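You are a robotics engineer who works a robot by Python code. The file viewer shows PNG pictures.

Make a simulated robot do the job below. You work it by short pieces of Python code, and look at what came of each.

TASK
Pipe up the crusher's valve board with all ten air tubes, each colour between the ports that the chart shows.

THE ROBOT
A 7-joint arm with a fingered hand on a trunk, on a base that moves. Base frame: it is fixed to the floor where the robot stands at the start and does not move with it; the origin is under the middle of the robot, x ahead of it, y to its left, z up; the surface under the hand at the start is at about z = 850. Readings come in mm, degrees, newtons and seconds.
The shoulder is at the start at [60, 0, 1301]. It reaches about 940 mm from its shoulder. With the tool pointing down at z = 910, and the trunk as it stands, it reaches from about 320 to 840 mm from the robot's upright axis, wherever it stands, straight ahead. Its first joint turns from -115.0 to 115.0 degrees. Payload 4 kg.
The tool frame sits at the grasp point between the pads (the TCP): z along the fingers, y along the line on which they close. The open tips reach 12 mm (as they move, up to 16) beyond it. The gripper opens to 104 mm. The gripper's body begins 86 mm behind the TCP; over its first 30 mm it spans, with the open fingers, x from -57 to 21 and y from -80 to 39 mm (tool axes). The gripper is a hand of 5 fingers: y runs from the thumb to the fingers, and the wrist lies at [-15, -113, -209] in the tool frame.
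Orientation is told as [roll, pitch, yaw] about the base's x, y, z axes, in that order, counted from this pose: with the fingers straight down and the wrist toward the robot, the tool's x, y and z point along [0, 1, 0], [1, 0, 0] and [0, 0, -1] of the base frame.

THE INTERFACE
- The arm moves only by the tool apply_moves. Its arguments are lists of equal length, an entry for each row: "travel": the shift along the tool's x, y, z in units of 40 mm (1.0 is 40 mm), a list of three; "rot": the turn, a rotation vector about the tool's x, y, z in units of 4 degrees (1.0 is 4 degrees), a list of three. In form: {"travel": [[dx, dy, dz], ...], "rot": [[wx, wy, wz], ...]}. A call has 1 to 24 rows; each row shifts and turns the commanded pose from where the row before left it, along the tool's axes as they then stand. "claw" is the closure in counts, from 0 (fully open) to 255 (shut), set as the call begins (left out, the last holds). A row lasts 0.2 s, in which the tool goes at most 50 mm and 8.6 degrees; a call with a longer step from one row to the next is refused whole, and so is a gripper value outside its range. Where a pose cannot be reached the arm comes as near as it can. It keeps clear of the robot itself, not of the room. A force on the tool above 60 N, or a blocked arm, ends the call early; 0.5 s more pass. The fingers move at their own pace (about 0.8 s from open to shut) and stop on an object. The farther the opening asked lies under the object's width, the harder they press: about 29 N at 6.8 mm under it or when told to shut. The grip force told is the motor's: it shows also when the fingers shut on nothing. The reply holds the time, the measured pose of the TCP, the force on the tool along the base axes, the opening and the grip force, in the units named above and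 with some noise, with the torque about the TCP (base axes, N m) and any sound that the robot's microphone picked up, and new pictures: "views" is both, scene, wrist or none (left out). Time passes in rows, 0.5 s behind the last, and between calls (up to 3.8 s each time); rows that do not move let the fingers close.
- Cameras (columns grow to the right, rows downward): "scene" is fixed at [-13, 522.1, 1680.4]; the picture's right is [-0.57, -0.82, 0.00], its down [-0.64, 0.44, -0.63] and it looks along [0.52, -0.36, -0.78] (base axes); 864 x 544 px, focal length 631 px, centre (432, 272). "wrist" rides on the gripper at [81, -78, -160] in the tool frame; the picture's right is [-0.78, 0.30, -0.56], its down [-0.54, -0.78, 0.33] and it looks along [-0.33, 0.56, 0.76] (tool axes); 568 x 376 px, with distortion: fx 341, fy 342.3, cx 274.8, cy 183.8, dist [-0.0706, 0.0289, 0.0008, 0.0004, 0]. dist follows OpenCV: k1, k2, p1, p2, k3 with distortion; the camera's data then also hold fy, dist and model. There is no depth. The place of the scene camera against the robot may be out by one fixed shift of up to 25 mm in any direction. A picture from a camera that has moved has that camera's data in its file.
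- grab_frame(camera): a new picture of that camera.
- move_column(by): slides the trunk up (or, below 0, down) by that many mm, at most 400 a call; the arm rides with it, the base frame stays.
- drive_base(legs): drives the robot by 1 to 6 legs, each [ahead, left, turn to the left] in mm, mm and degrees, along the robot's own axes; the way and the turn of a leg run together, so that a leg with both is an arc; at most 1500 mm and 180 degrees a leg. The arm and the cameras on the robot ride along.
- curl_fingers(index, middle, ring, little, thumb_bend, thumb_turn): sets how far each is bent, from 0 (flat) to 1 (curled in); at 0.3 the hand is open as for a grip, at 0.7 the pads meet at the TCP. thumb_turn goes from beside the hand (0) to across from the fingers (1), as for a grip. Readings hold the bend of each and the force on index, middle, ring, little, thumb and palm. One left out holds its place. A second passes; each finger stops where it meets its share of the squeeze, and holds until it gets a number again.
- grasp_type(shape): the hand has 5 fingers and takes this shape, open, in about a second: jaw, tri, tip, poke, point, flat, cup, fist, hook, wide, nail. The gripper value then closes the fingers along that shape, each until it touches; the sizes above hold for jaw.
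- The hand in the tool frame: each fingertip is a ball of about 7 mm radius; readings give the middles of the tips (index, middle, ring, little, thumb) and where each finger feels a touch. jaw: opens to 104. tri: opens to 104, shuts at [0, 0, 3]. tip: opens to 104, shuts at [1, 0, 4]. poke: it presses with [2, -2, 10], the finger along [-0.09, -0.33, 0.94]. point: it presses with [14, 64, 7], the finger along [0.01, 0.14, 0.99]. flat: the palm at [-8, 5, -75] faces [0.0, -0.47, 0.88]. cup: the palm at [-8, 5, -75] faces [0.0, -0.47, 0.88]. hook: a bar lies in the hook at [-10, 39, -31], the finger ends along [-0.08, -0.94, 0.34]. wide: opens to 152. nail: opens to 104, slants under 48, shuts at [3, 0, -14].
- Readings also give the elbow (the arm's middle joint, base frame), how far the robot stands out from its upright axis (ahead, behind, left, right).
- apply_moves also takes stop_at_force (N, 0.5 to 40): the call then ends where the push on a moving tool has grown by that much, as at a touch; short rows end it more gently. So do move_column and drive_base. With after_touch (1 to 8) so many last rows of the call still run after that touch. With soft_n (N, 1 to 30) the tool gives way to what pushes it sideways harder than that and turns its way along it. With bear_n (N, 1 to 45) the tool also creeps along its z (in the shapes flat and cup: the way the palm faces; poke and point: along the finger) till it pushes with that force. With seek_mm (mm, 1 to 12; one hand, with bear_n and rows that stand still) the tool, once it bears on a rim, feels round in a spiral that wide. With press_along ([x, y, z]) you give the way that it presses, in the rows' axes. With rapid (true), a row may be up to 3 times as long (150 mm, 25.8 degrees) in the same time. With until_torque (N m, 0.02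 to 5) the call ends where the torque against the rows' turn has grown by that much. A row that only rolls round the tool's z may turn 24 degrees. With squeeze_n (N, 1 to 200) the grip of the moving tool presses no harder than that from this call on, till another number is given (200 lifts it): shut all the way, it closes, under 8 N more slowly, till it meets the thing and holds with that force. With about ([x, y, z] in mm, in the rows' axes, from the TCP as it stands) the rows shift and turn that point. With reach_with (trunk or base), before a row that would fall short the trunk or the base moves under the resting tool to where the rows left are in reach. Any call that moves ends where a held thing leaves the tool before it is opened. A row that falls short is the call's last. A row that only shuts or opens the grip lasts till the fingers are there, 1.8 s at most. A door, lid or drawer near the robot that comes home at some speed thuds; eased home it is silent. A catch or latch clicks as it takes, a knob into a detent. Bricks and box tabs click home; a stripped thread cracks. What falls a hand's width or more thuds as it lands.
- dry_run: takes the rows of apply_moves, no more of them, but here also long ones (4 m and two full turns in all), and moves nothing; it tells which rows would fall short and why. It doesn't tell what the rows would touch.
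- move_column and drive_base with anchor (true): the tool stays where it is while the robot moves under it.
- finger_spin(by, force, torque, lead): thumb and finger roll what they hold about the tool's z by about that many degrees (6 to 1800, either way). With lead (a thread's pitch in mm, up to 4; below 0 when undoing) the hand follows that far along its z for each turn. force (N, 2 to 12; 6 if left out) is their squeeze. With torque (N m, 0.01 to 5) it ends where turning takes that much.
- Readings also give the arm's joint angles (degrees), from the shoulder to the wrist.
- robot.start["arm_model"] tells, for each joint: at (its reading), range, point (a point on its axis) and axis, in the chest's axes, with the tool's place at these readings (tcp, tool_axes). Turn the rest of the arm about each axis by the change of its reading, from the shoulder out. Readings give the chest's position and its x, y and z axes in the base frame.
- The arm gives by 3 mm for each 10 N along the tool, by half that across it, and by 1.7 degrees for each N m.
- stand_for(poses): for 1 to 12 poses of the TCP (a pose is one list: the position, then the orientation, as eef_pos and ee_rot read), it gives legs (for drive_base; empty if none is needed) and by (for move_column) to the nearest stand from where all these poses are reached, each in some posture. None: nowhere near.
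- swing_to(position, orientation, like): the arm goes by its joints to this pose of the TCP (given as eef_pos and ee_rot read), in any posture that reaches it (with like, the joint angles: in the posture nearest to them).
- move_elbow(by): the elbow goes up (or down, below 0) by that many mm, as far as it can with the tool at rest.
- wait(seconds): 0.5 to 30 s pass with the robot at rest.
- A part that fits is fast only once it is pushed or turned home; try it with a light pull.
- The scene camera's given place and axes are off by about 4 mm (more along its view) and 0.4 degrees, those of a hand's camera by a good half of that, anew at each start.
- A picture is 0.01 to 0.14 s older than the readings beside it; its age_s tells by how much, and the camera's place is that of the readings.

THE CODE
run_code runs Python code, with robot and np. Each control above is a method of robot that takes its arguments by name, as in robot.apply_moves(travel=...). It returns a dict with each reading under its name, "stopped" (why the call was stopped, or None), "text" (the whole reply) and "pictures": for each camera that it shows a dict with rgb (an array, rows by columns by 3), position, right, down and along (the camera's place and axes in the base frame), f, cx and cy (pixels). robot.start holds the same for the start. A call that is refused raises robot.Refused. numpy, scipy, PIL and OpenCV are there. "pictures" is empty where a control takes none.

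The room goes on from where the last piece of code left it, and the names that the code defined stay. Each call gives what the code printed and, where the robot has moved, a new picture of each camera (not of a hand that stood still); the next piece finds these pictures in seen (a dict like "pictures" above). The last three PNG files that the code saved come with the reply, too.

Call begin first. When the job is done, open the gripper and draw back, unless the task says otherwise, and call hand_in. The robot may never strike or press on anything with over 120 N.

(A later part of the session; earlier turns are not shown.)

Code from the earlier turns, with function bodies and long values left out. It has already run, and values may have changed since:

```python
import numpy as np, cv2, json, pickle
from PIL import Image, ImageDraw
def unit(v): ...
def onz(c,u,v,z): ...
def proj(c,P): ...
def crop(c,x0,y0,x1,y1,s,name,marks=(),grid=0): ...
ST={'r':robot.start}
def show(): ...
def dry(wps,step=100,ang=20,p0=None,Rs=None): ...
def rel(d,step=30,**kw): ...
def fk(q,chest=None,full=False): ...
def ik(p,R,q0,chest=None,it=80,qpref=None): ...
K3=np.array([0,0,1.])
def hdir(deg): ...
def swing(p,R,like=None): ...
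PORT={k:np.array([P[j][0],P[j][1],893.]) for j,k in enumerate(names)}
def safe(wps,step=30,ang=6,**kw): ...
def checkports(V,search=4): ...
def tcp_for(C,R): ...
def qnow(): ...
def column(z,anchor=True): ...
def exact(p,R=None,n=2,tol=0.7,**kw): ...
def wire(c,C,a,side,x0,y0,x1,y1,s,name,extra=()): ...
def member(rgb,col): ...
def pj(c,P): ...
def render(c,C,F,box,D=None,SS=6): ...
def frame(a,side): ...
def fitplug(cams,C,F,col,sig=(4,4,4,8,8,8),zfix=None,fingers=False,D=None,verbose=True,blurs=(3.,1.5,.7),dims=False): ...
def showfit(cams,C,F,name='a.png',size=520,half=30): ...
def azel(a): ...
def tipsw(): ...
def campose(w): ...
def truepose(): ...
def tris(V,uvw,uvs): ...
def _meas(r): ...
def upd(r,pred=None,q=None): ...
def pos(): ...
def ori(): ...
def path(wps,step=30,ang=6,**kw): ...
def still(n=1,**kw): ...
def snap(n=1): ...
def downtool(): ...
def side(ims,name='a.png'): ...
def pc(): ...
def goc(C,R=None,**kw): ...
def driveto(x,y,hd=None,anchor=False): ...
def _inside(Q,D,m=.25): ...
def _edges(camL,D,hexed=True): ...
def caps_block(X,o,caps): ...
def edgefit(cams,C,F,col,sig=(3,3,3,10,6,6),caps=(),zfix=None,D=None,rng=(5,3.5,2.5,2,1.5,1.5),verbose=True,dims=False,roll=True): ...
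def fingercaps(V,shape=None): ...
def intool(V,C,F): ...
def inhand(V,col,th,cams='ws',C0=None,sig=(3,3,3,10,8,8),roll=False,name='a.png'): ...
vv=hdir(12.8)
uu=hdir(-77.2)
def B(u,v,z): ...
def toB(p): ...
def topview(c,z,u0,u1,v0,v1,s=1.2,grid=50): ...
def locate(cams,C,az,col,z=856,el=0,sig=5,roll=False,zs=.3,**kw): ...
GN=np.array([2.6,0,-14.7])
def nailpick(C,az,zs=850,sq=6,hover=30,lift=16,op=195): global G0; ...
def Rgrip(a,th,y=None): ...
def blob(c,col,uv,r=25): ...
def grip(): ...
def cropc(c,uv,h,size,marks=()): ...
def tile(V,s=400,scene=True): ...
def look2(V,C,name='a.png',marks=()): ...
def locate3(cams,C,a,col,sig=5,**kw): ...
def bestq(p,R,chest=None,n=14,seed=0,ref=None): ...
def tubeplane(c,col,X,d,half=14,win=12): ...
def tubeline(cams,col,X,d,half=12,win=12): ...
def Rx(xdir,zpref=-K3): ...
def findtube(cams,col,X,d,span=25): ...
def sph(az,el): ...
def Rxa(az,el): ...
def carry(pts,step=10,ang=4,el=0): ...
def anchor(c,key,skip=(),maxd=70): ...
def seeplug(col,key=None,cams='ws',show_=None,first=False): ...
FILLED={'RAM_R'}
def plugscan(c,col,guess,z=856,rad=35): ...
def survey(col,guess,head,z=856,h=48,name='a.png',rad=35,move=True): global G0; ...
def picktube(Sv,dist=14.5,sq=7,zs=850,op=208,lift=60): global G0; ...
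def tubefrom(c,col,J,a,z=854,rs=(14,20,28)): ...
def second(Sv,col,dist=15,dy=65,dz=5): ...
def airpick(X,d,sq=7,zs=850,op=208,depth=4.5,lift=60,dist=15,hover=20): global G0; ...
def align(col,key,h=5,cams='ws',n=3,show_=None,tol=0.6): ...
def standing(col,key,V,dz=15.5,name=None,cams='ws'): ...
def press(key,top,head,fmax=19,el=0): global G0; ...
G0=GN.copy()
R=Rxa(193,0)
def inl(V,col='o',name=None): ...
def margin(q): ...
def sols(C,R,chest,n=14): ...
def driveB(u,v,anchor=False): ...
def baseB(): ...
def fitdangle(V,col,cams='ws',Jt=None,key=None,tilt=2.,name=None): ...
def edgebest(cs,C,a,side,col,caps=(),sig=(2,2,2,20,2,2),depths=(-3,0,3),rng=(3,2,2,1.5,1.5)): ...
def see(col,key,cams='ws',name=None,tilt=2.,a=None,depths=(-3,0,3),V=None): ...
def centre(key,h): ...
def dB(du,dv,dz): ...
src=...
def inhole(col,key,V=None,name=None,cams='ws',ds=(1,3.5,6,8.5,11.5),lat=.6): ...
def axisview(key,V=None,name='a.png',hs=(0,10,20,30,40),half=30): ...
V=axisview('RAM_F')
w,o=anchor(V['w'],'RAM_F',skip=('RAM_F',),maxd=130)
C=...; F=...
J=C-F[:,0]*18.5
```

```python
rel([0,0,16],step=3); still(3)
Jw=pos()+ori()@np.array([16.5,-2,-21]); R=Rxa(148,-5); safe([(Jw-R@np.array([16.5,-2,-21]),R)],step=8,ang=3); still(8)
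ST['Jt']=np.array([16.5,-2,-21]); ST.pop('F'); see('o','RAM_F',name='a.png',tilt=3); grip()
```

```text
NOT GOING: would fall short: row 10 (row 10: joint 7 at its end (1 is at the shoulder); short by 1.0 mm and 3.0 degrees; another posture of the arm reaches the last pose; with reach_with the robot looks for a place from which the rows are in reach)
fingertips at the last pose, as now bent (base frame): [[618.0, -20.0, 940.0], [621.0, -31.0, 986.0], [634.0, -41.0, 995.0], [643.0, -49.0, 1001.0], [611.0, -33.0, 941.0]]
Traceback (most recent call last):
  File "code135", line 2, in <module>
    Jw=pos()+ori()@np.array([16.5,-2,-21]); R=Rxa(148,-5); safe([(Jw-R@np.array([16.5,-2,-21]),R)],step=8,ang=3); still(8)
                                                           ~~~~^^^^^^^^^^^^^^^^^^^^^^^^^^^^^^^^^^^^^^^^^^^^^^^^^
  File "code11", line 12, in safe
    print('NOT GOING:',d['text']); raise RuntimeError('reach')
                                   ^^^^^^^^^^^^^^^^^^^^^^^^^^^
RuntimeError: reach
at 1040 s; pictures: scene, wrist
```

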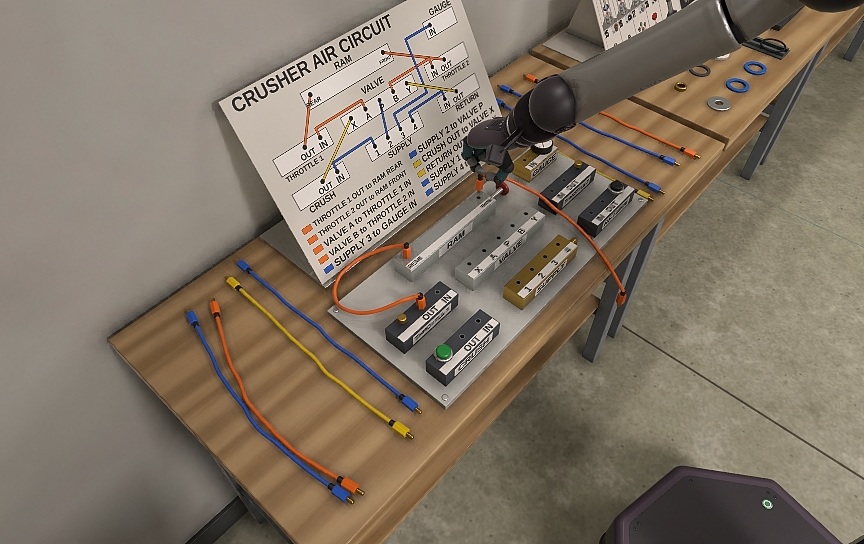

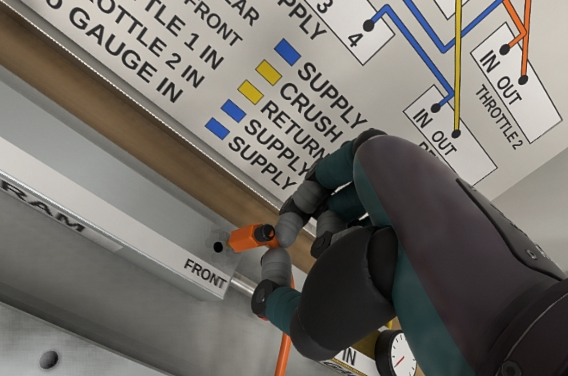

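```python
show(); print(ST['r']['elbow']); p0=pos(); r=upd(robot.move_elbow(by=150)); show(); print(r['elbow'], pos()-p0)
Jt=np.array([16.5,-2,-21]); Jw=pos()+ori()@Jt
for hd in (148,170):
    R=Rxa(hd,-5); print(dry([(Jw-R@Jt,R)],ang=5)['text'].split('\n')[0])
```

```text
t 1039.3 p [609.2, -37.7, 925.4] rpy [-5.1, -0.2, 12.7] F [-0.1, -0.3, 0.1] T [0.01, 0.01, -0.01] w 0.0 gf 9.9 ff [0.1, 0.0, 0.1, 0.0, 0.1, 0.0] q [8.4, 84.7, 41.3, 64.1, 71.9, -28.0, -111.9]
[291.7, -238.2, 1358.5]
t 1042.8 p [609.9, -36.2, 926.3] rpy [-5.1, -0.2, 12.7] F [-0.3, -0.6, 0.2] T [-0.03, 0.02, -0.04] w 0.0 gf 9.7 ff [0.0, 0.0, 0.0, 0.1, 0.0, 0.0] q [-5.0, 78.2, 15.0, 63.6, 89.3, -13.1, -104.9]
[291.9, -160.5, 1401.0] [0.75 1.02 0.69]
would fall short: row 7, 8, 9, 10 (row 7: joint 7 at its end (1 is at the shoulder); short by 2.0 mm and 5.0 degrees; another posture of the arm reaches the last pose; with reach_with the robot looks for a place from which the rows are in reach)
would fall short: row 6, 7, 8, 9, 10, 11, 12, 13, 14 (row 6: joint 7 at its end (1 is at the shoulder); short by 1.0 mm and 3.0 degrees; another posture of the arm reaches the last pose; with reach_with the robot looks for a place from which the rows are in reach)
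at 1044 s; pictures: scene, wrist
```

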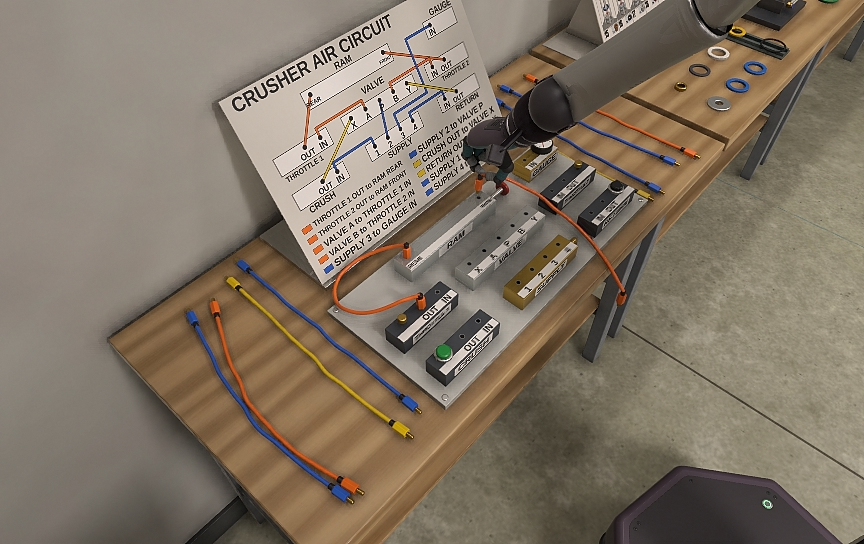

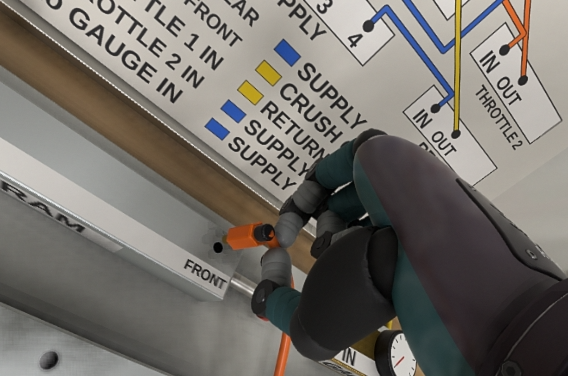

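```python
src='''
def curq(): return np.array(ST['r']['joint angles'])
def swingcheck(p,R,like):
    q1,e=ik(p,R,np.array(like,float),it=60,qpref=like); q0=curq(); out=[]
    for t in np.linspace(0,1,21):
        pp,RR=fk(q0+(q1-q0)*t); out.append(np.r_[toB(pp+RR@G0),azel(RR[:,0])])
    out=np.array(out); print('q1',q1.round(),'err %.1f'%e,'min',out.min(0).round(),'max',out.max(0).round()); return q1
'''
open('lib16.py','w').write(src); exec(src)
rel([0,0,35],step=8); R=Rxa(150,-5); pT=PORT['RAM_F']+[0,0,95]-R@Jt
q1=swingcheck(pT,R,[5,80,25,60,-55,35,0])
```

```text
q1 [ 16.  92.  60.  50. -46.  34. -48.] err 0.0 min [-28.  84. 975. 102.  -5.] max [  69.  123. 1006.  150.    2.]
at 1050 s; pictures: scene, wrist
```

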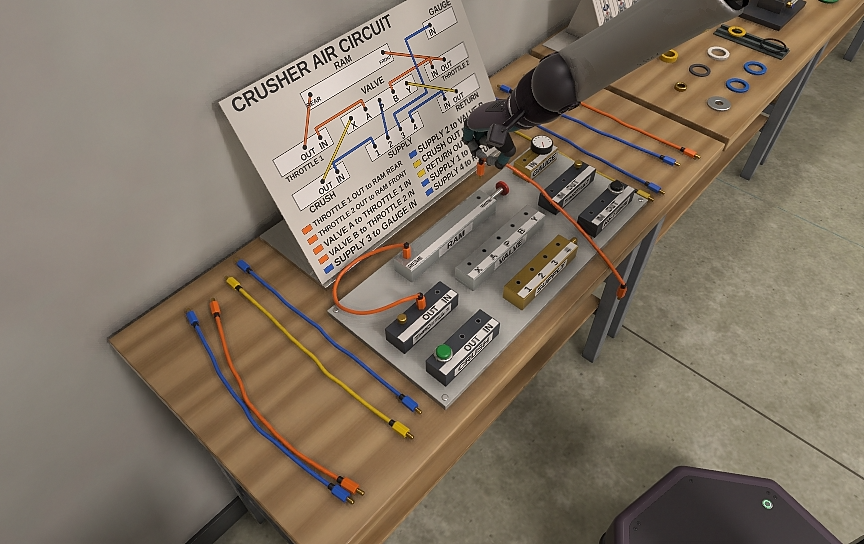

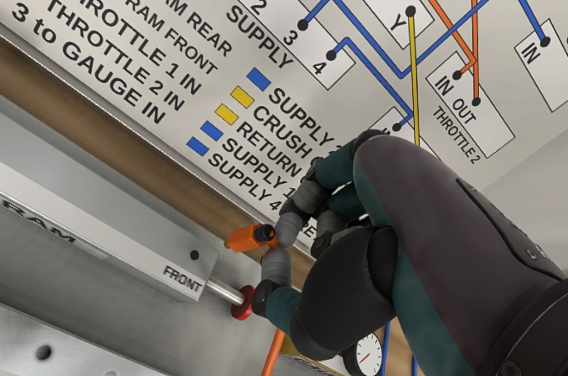

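```python
rel(dB(20,-55,10),step=10); pT2=pT+dB(20,-55,0); q1=swingcheck(pT2,R,[5,80,25,60,-55,35,0]); swing(pT2,R,q1); show(); grip()
safe([(PORT['RAM_F']+[0,0,75]-R@Jt,R),(PORT['RAM_F']+[0,0,55]-R@Jt,R)],step=8); still(10)
ST['Jt']=Jt.copy(); ST.pop('F',None); see('o','RAM_F',name='a.png',tilt=3,depths=(-5,0,5));
```

```text
q1 [ 25.  88.  58.  67. -51.  27. -42.] err 0.0 min [  5.  30. 979. 102.  -5.] max [ 89.  43. 986. 150.   4.]
t 1055.4 p [572.3, -60.0, 968.5] rpy [-4.7, -0.1, 59.7] F [0.2, -0.3, 0.3] T [-0.05, -0.01, -0.01] w 0.1 gf 9.6 ff [0.1, 0.1, 0.0, 0.1, 0.1, 0.0] q [25.6, 87.5, 57.6, 67.1, -51.5, 27.0, -41.0]
w 0.1 gf 9.6 ff [0.1, 0.1] tips [  3.7   5.1 -14.3] [  2.6  -9.9 -14.2] z [982.5 982.4] F [0.2, -0.3, 0.3] touch None
score 129 Jt [ 17.1  -0.7 -21.6] az/el [348. -89.] tip [-1.3  0.9 14.5] joint [-1.6  0.4 54.8] F [-0.2, -0.3, 0.4] anch [ 0.2 -0.5]
at 1061 s; pictures: scene, wrist, a.png
```

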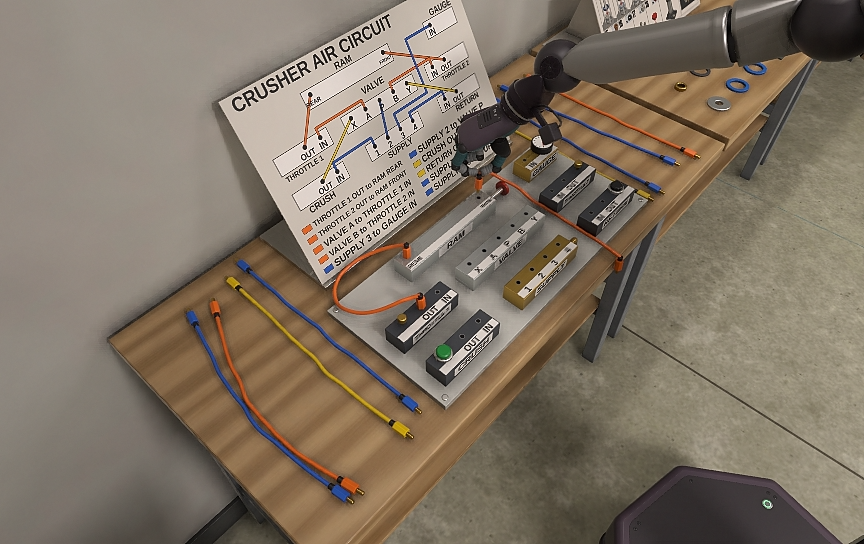

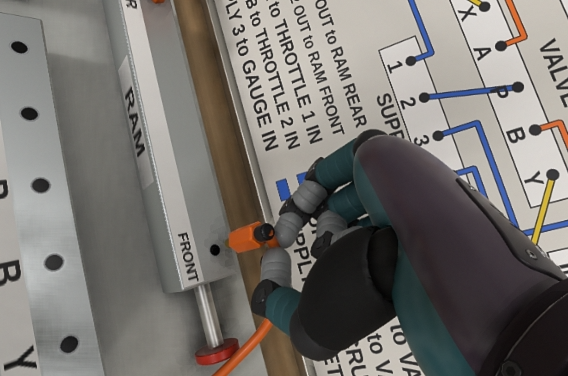

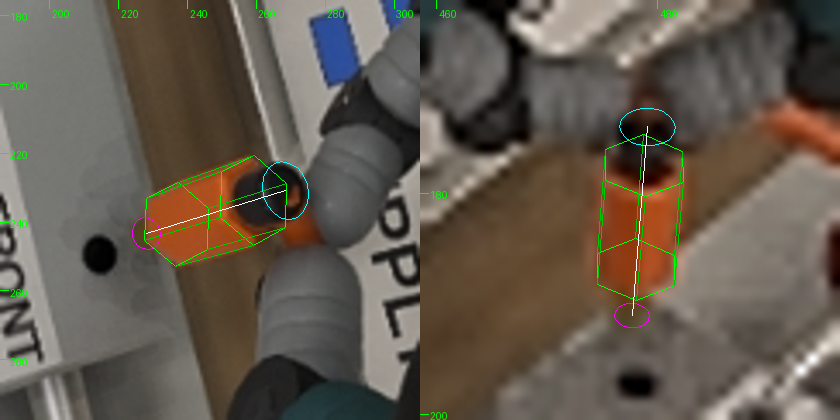

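```python
centre('RAM_F',4); C,F,tip,J=see('o','RAM_F',tilt=3); e=centre('RAM_F',2.5); print(e); see('o','RAM_F',tilt=3,depths=(0,))
rel([0,0,-3.5],step=1); still(2); see('o','RAM_F',tilt=4,depths=(0,)); 
rel([0,0,-3],step=1); still(2); V=axisview('RAM_F'); inhole('o','RAM_F',V,name='b.png');
```

```text
score 130 Jt [ 17.   -0.4 -21.4] az/el [321. -89.] tip [ 0.2 -0.3  4.2] joint [-0.1 -0.6 44.5] F [-0.1, 0.7, 0.3] anch [ 0.1 -0.6]
[ 0.42  0.14 -1.71]
score 126 Jt [ 16.7  -0.7 -21.8] az/el [340. -90.] tip [0.3 0.2 2.8] joint [ 0.2 -0.  43.1] F [-0.2, -0.1, 0.9] anch [-0.3 -0.3]
score 130 Jt [ 15.8  -0.1 -21.3] az/el [191. -88.] tip [ 0.3 -0.8 -0.9] joint [ 0.4  0.9 39.3] F [0.1, 0.1, 0.7] anch None
anchor [-0.37 -0.01  0.  ]
in hole: scores [(131, np.float64(2.0)), (134, np.float64(2.8)), (133, np.float64(3.2)), (90, np.float64(8.9)), (83, np.float64(10.7))] tip [ 0.2 -0.2 -2.8] joint [ 0.4  0.6 37.5] el -89 Jt [ 15.9  -0.5 -22.1] F [-0.1, 0.5, 1.3]
at 1071 s; pictures: scene, wrist, a.png, b.png
```

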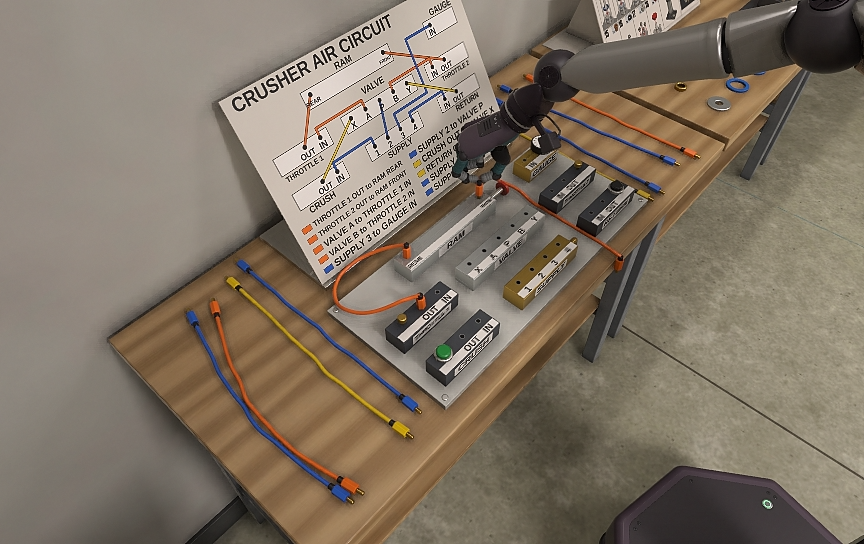

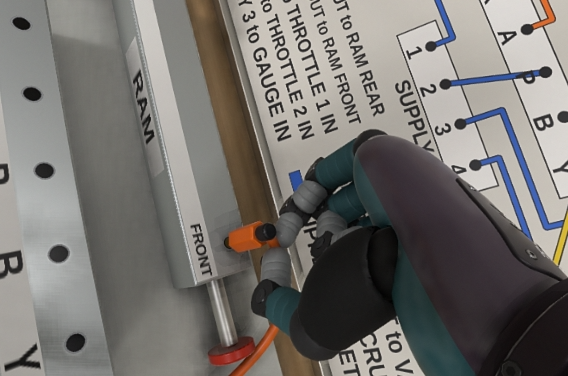

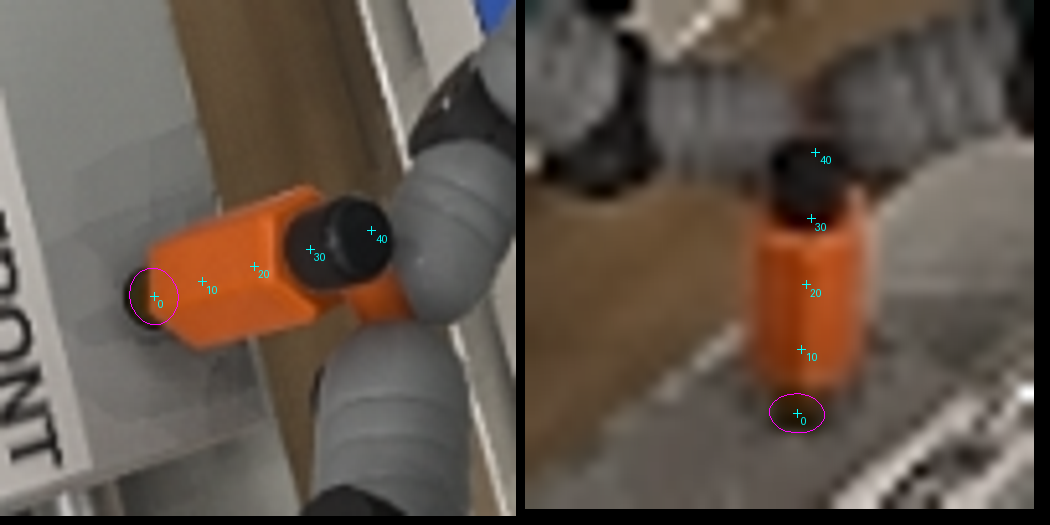

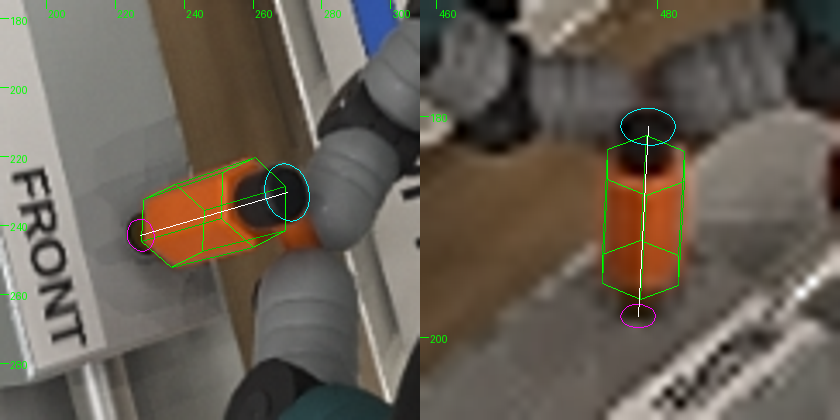

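```python
src='''
def draw_in(col,key,goal=6.5,fmax=8,hmin=13,n=9,dz=2.5):
    for i in range(n):
        C,F=ST['C'],ST['F']; J=C-F[:,0]*18.5; d=40.3-(J[2]-893); f=ST['r']['contact_force'][2]; h=pc()[2]-893
        if d>=goal or f>fmax or h<hmin+.5: break
        e=np.clip((PORT[key]-J)*[1,1,0]*.8,-1.5,1.5); rel(e+[0,0,-min(dz,h-hmin)],step=1.3); still(1)
        inhole(col,key,ds=(max(1,d),d+2,d+4)); print('   pinch',(toB(pc())-toB(PORT[key])).round(1),'w',ST['r']['gripper_width'])
'''
open('lib17.py','w').write(src); exec(src)
draw_in('o','RAM_F',n=6); V=axisview('RAM_F'); grip()
```

```text
in hole: scores [(128, np.float64(3.0)), (128, np.float64(3.7)), (128, np.float64(3.9))] tip [ 0.3 -0.9 -3. ] joint [ 0.8  0.6 37.3] el -88 Jt [ 15.9   0.  -23.7] F [0.2, 0.2, 3.0]
   pinch [10.1 10.7 24.9] w 0.5
in hole: scores [(131, np.float64(3.2)), (128, np.float64(3.9)), (127, np.float64(4.0))] tip [ 0.4 -0.9 -3.2] joint [-0.2  0.6 37.1] el -88 Jt [ 15.1  -1.  -24.3] F [-0.2, 0.3, 5.2]
   pinch [ 9.4 10.4 22.9] w 0.8
in hole: scores [(132, np.float64(4.7)), (132, np.float64(5.2)), (130, np.float64(6.0))] tip [ 0.4 -0.9 -4.7] joint [-0.3  0.4 35.6] el -88 Jt [ 16.1  -0.2 -25.7] F [0.0, 0.9, 4.7]
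   pinch [ 9.6 10.3 20.8] w 1.1
in hole: scores [(129, np.float64(5.0)), (128, np.float64(5.7)), (127, np.float64(5.9))] tip [ 0.6 -0.7 -5. ] joint [-0.4  0.  35.3] el -88 Jt [ 15.1   0.5 -25.9] F [-0.1, -0.2, 5.6]
   pinch [ 9.8  9.8 19. ] w 1.7
in hole: scores [(129, np.float64(5.3)), (129, np.float64(5.6)), (125, np.float64(6.4))] tip [ 0.6 -0.8 -5.6] joint [-0.6  0.4 34.7] el -88 Jt [ 14.8  -0.3 -27.6] F [1.1, -0.4, 8.1]
   pinch [ 9.9  9.9 17.1] w 2.0
anchor [ 0.34 -0.01  0.  ]
w 2.0 gf 9.3 ff [0.5, 0.0] tips [  4.4   5.3 -15.2] [  4.1 -10.4 -15.1] z [914.6 914.5] F [-0.1, 0.0, 6.8] touch [[10.1, 2.0, -14.8]]
at 1078 s; pictures: scene, wrist, a.png
```

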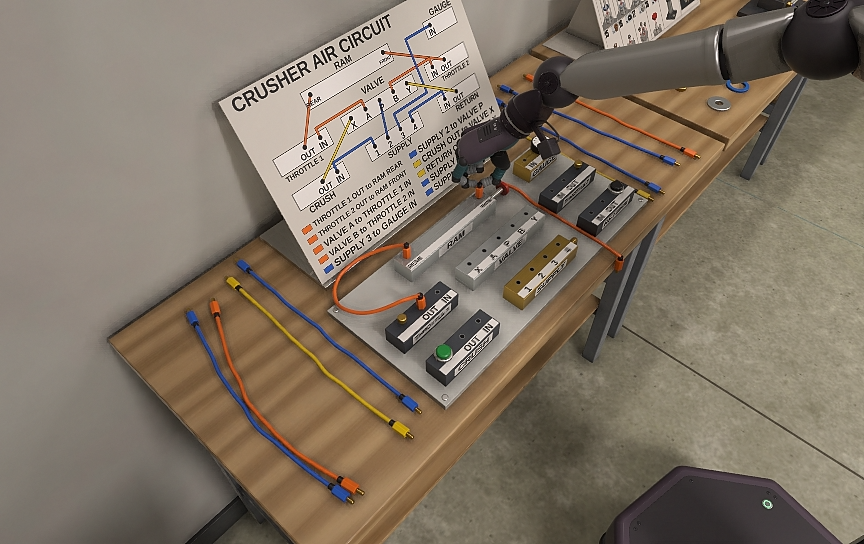

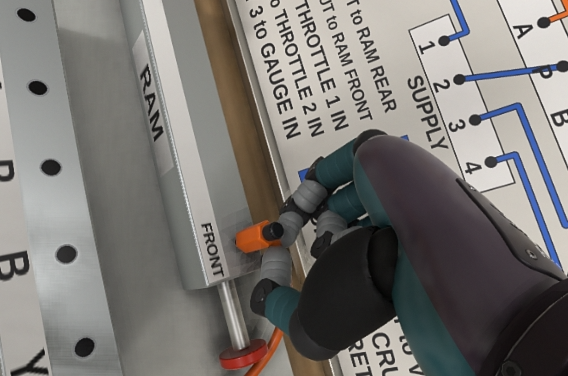

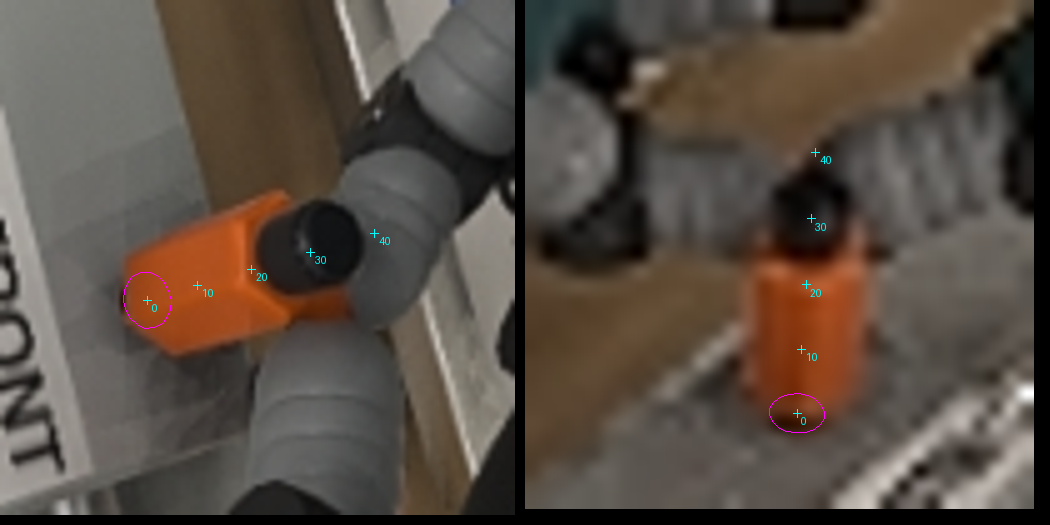

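```python
rel([0,0,-2],step=1); still(2); inhole('o','RAM_F',ds=(5,7)); grip()
still(5,claw=222); grip()
rel(-hdir(150)*6+[0,0,4],step=3); rel([0,0,34],step=8); still(2)
V=snap(); C,F,J=standing('o','RAM_F',V,name='a.png')
```

```text
in hole: scores [(126, np.float64(6.2)), (126, np.float64(6.6))] tip [ 0.4 -0.7 -6.6] joint [ 1.4  0.4 33.7] el -88 Jt [ 13.8  -0.6 -29.2] F [1.3, -0.5, 7.8]
w 2.3 gf 10.3 ff [0.4, 0.3] tips [  4.4   5.3 -15.2] [  4.1 -10.4 -15.1] z [912.9 912.9] F [1.3, -0.5, 7.8] touch [[9.3, 1.6, -14.9]]
w 14.5 gf 0.1 ff [0.0, 0.0] tips [  3.   15.1 -13.2] [  2.5 -15.2 -15. ] z [911.1 912.9] F [-0.4, 0.1, -0.3] touch None
standing score 138 centre [-0.07  1.18 16.05] top [-0.7   2.   34.53] az/el [230.2 -86.8]
at 1086 s; pictures: scene, wrist, a.png
```

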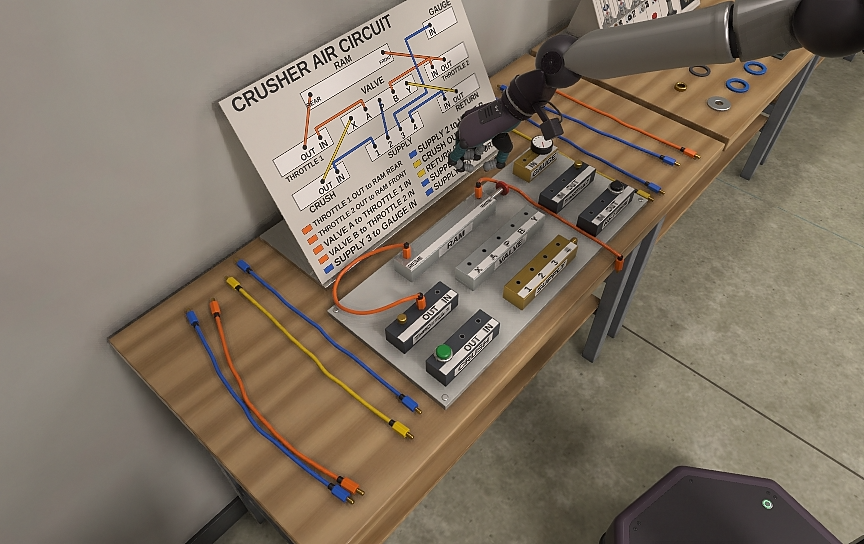

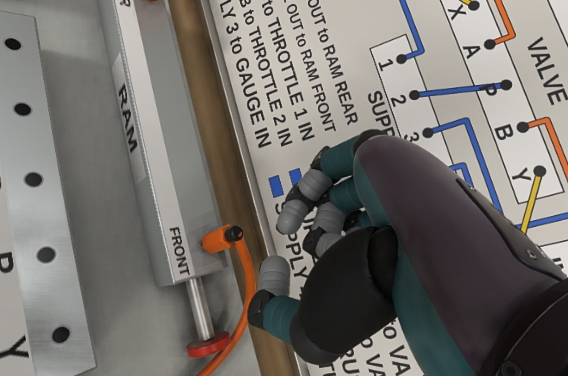

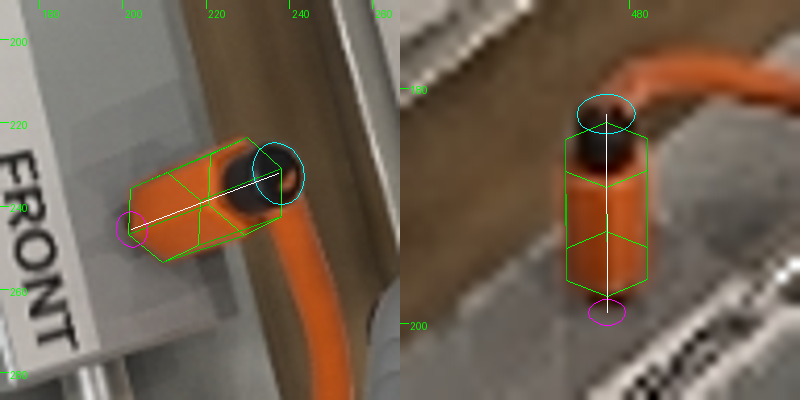

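```python
press('RAM_F',J,150); V=snap(); standing('o','RAM_F',V,dz=10.5,name='a.png'); print(FILLED)
```

```text
NOTE: heard: snap
F [-1.8, 0.5, 18.0] z 34.571262504214474
SNAP
standing score 131 centre [ 0.83  0.34 10.6 ] top [ 0.92  0.74 29.1 ] az/el [179.8 -88.7]
{'RAM_F', 'RAM_R', 'T1O'}
at 1098 s; pictures: scene, wrist, a.png
```

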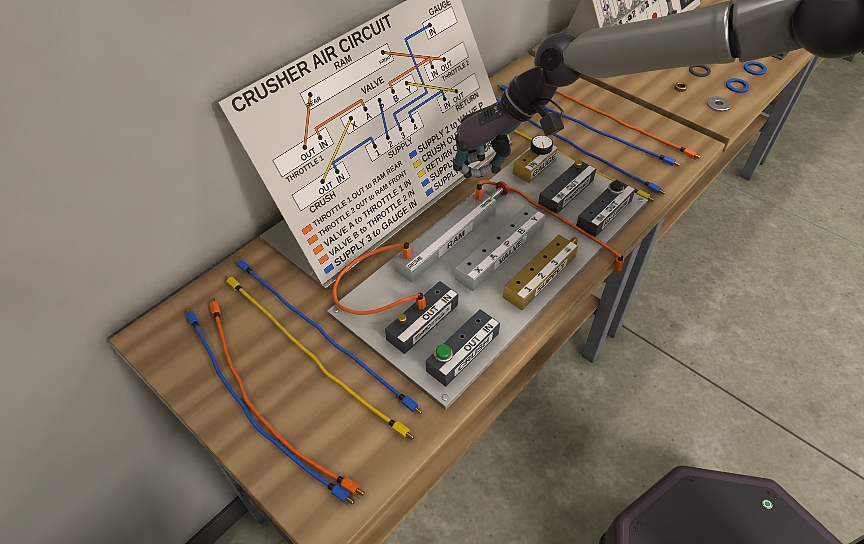

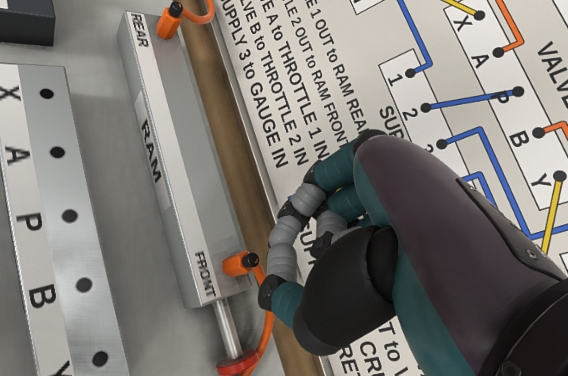

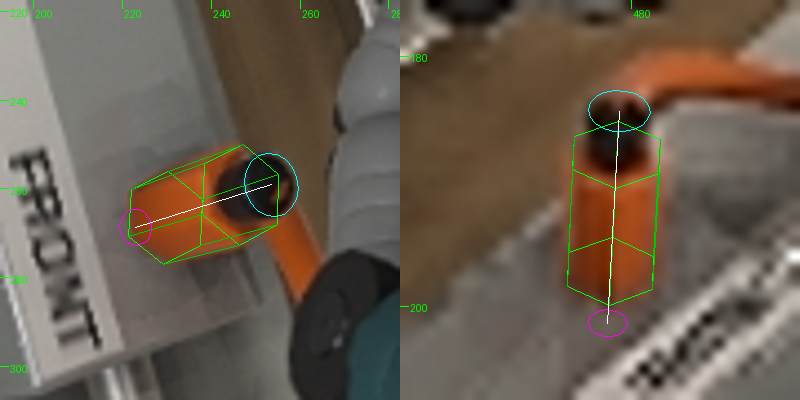

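```python
print(toB(onz(V['s'],621,257,856)))
G0=GN.copy(); still(3,claw=205,squeeze_n=200)
carry([(70,40,1000,160,0),(120,-140,970,193,0)],step=20,ang=6); still(2); V=snap(); show()
topview(V['w'],856,60,200,-230,-90,5,20).save('a.png')
```

```text
[ 132.55 -164.23  856.  ]
t 1106.4 p [405.4, -135.0, 955.3] rpy [-0.3, -0.4, 103.1] F [0.2, 0.8, 0.5] T [-0.02, 0.0, 0.0] w 20.3 gf 0.1 ff [0.0, 0.1, 0.0, 0.0, 0.1, 0.0] q [45.7, 93.3, 65.1, 83.0, -48.4, 54.9, -86.7]
at 1106 s; pictures: scene, wrist, a.png
```

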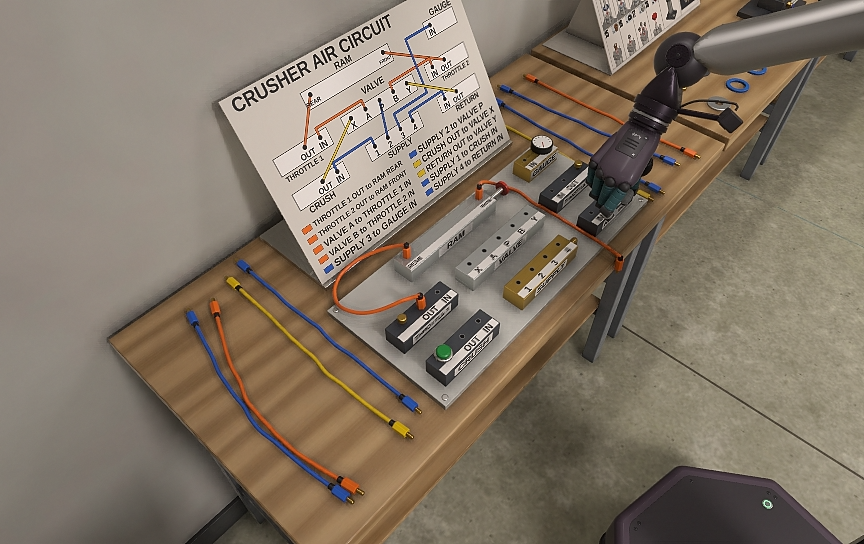

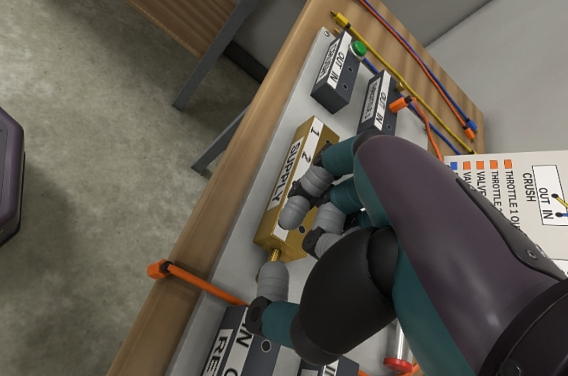

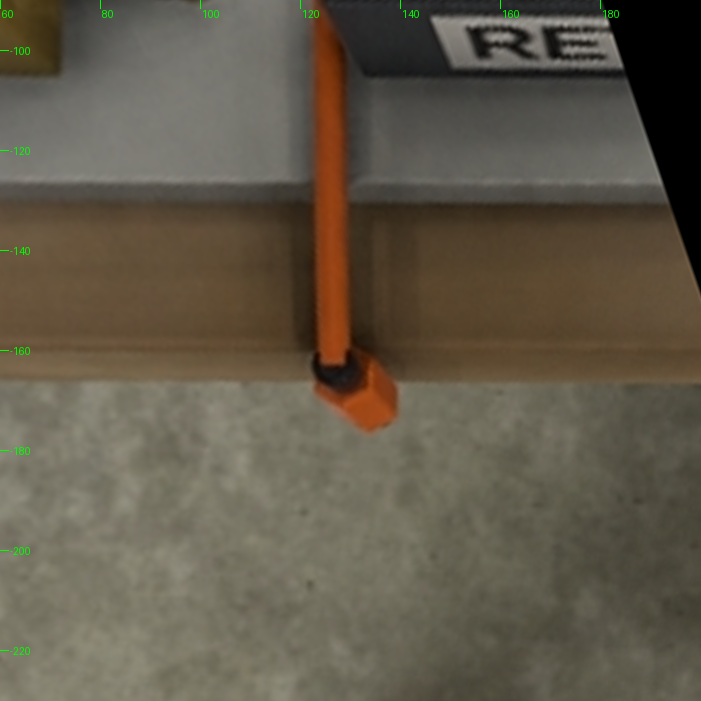

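```python
goc(B(126,-130,915),Rxa(193,-15)); still(2); V2=snap()
X,d=tubeline([V['w'],V2['w'],V2['s']],'o',B(126.5,-146,857),unit(-vv-K3*.15),half=10,win=9)
C,F=edgebest([V['w'],V2['w'],V2['s']],B(126.5,-165,838),-K3,uu,'o',sig=(3,3,3,25,6,6)); J=C-F[:,0]*18.5; print(ST['score'],toB(J),azel(F[:,0])); showfit([V2['w'],V2['s']],C,F,'a.png',size=420,half=40)
```

```text
tube at [ 128.1  -146.78  861.31] az/el [191.6  -9.8] n [9, 9, 9] res [-0.3  -0.17 -0.67] sv [1.54 0.8  0.01]
156.26676656160603 [ 128.09 -165.72  860.83] [332.  -88.2]
at 1108 s; pictures: scene, wrist, a.png
```

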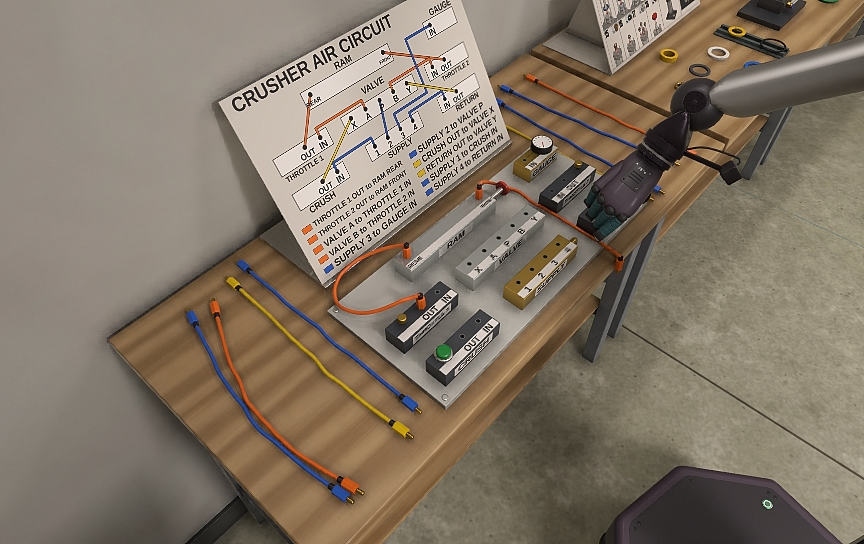

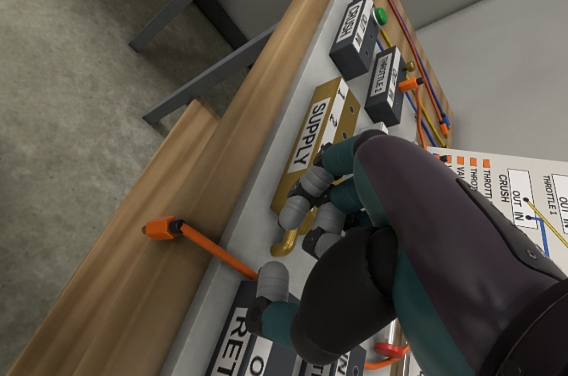

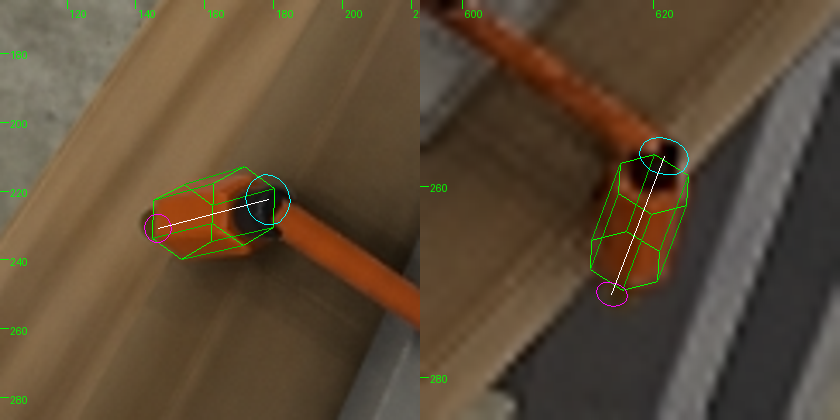

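```python
Xp=X+d*((J-X)@d-12); print(toB(Xp))
airpick(Xp,sph(191.6,-14),sq=8,dist=12,lift=50); still(4); V=snap(); crop(V['w'],200,180,340,300,4,'a.png');
```

```text
[ 127.96 -153.43  860.17]
at [ 127.85 -153.68  864.32]
w 0.0 gf 7.7 ff [0.1, 0.1] tips [  4.2   5.4 -12.8] [  3.1 -11.3 -13.9] z [862.1 863.5] F [0.1, 0.5, 0.0] touch None
w 0.0 gf 7.5 ff [0.1, 0.0] tips [  4.2   5.4 -12.8] [  3.1 -11.3 -13.9] z [911.7 913.1] F [1.0, -0.1, 0.5] touch None
at 1119 s; pictures: scene, wrist, a.png
```

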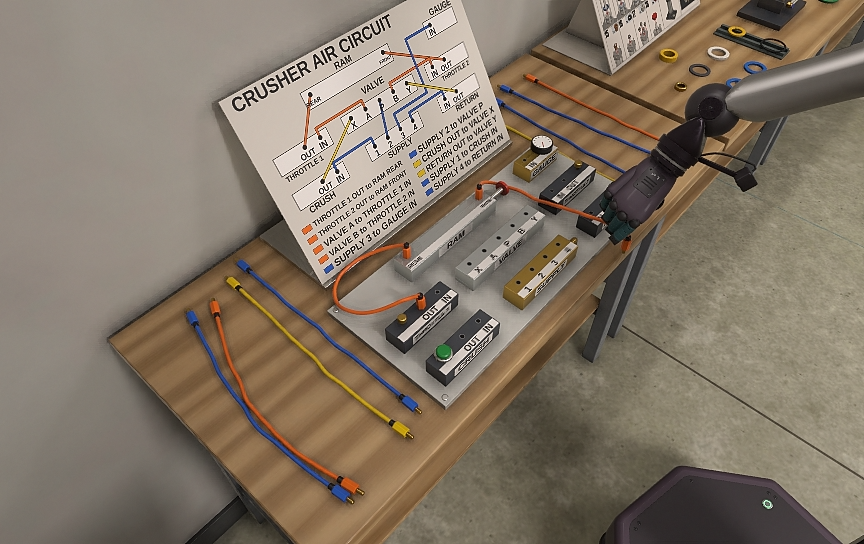

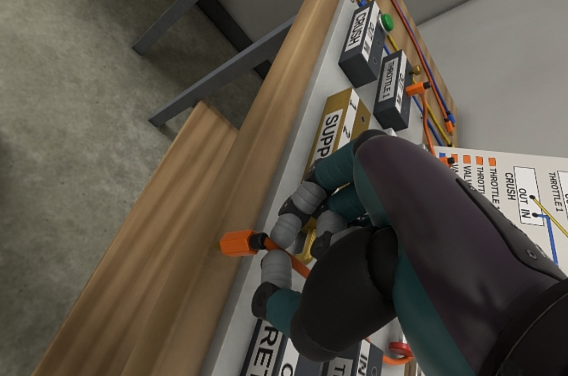

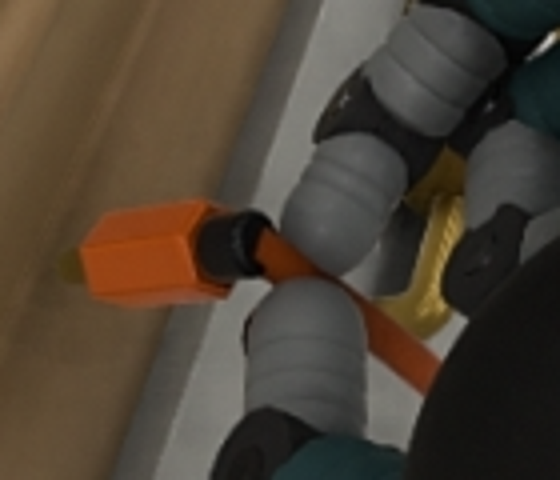

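```python
carry([(150,-130,985,185,-10),(200,-80,1010,165,-8),(215,-10,1000,145,-5),(202,7,965,137,-5)],step=10); still(8)
ST['Jt']=np.array([14.6,-1,-11.]); ST.pop('F',None); C,F,tip,J=seeplug('o','T2O',first=True); ST['F']=F; see('o','T2O',name='a.png',tilt=3); grip(); show()
```

```text
anchor [-0.2  -0.82  0.  ]
score 120 Jt [ 13.51  -2.31 -15.11] az/el [133.  -83.7] tip-port(uvz) [-1.26 -2.57 36.59] joint [ 2.56 -0.35 76.64]
score 119 Jt [ 13.9  -2.7 -15.8] az/el [132. -86.] tip [ 0.2 -2.2 37.1] joint [ 2.5 -0.9 77.3] F [-0.1, 0.0, -0.3] anch [-0.2 -0.8]
w 0.0 gf 8.0 ff [0.1, 0.0] tips [  4.2   5.4 -12.8] [  3.1 -11.3 -13.9] z [968.2 969.3] F [-0.1, 0.0, -0.3] touch None
t 1131.1 p [565.2, -185.2, 956.4] rpy [-5.2, -0.3, 47.3] F [-0.1, 0.0, -0.3] T [-0.01, 0.0, 0.02] w 0.0 gf 8.0 ff [0.1, 0.0, 0.0, 0.1, 0.0, 0.0] q [36.9, 83.0, 50.8, 73.5, -45.9, 20.1, -40.5]
at 1131 s; pictures: scene, wrist, a.png
```

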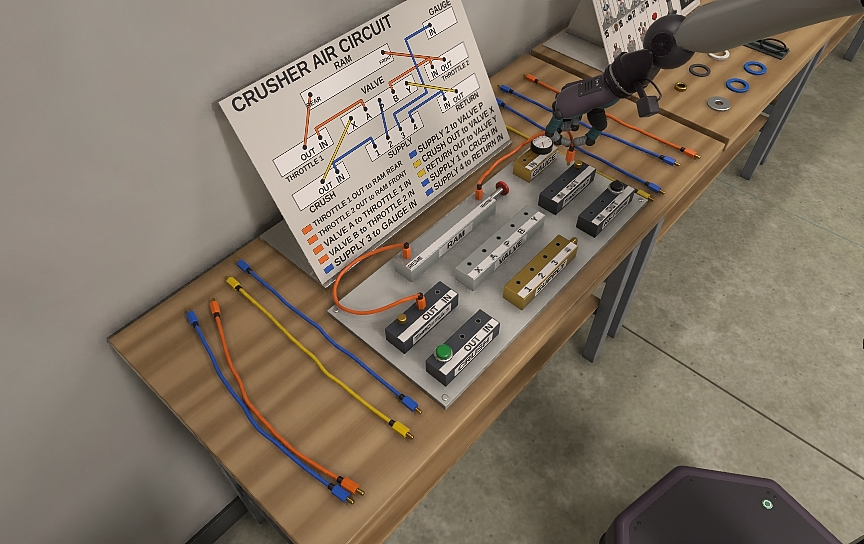

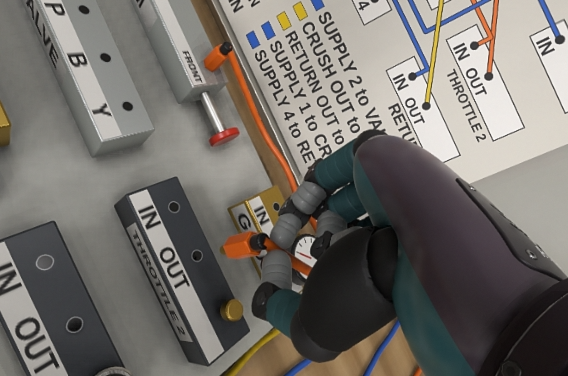

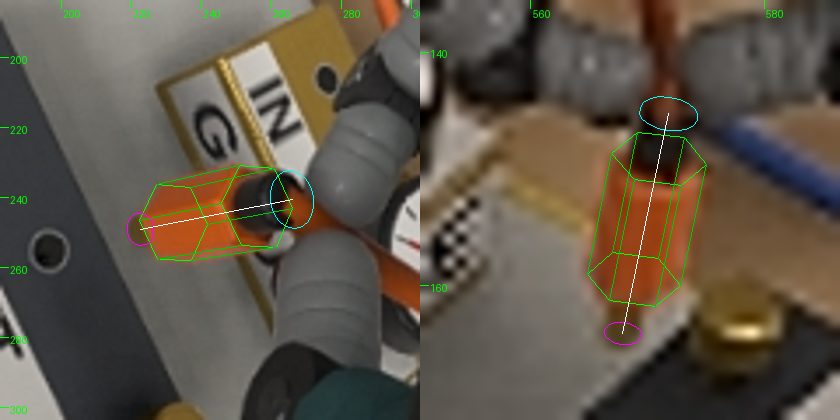

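```python
src='''
def centre(key,h,wt=.75):
    C,F=ST['C'],ST['F']; tip=C+F[:,0]*21.8; J=C-F[:,0]*18.5; aim=tip*wt+(J-[0,0,40.3])*(1-wt); e=PORT[key]+[0,0,h]-aim
    rel(e,step=3); still(6); return e
def enter(col,key,cams='ws',sq=10):
    still(3,claw=255,squeeze_n=sq); see(col,key,cams,tilt=3,a=ST['F'][:,0]); centre(key,5); 
    for i in range(3):
        see(col,key,cams,tilt=3,a=ST['F'][:,0]); e=centre(key,2.5)
        if np.linalg.norm(e[:2])<.9: break
    rel([0,0,-6],step=1); still(2); V=axisview(key); inhole(col,key,V,name='b.png',ds=(1,3,5),cams=cams); print('pinch',(toB(pc())-toB(PORT[key])).round(1))
'''
open('lib18.py','w').write(src); exec(src)
enter('o','T2O')
```

```text
score 120 Jt [ 13.7  -2.1 -15.6] az/el [148. -87.] tip [ 0.5 -2.  36.9] joint [ 2.2 -0.3 77.1] F [-0.2, 0.4, -0.5] anch [-0.2 -0.8]
score 120 Jt [ 14.2  -1.6 -14.3] az/el [172. -87.] tip [-0.1 -0.3  3.9] joint [ 0.7  1.6 44.1] F [-0.1, -0.6, 0.2] anch [ 0.7 -1.5]
anchor [ 0.61 -1.3   0.  ]
in hole: scores [(123, np.float64(2.3)), (123, np.float64(2.5)), (123, np.float64(2.8))] tip [-0.  -0.7 -2.3] joint [-0.1  0.4 38. ] el -88 Jt [ 14.9  -2.4 -15.6] F [0.0, -0.1, 1.0]
pinch [ 9.3  9.2 34.1]
at 1142 s; pictures: scene, wrist, a.png, b.png
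```

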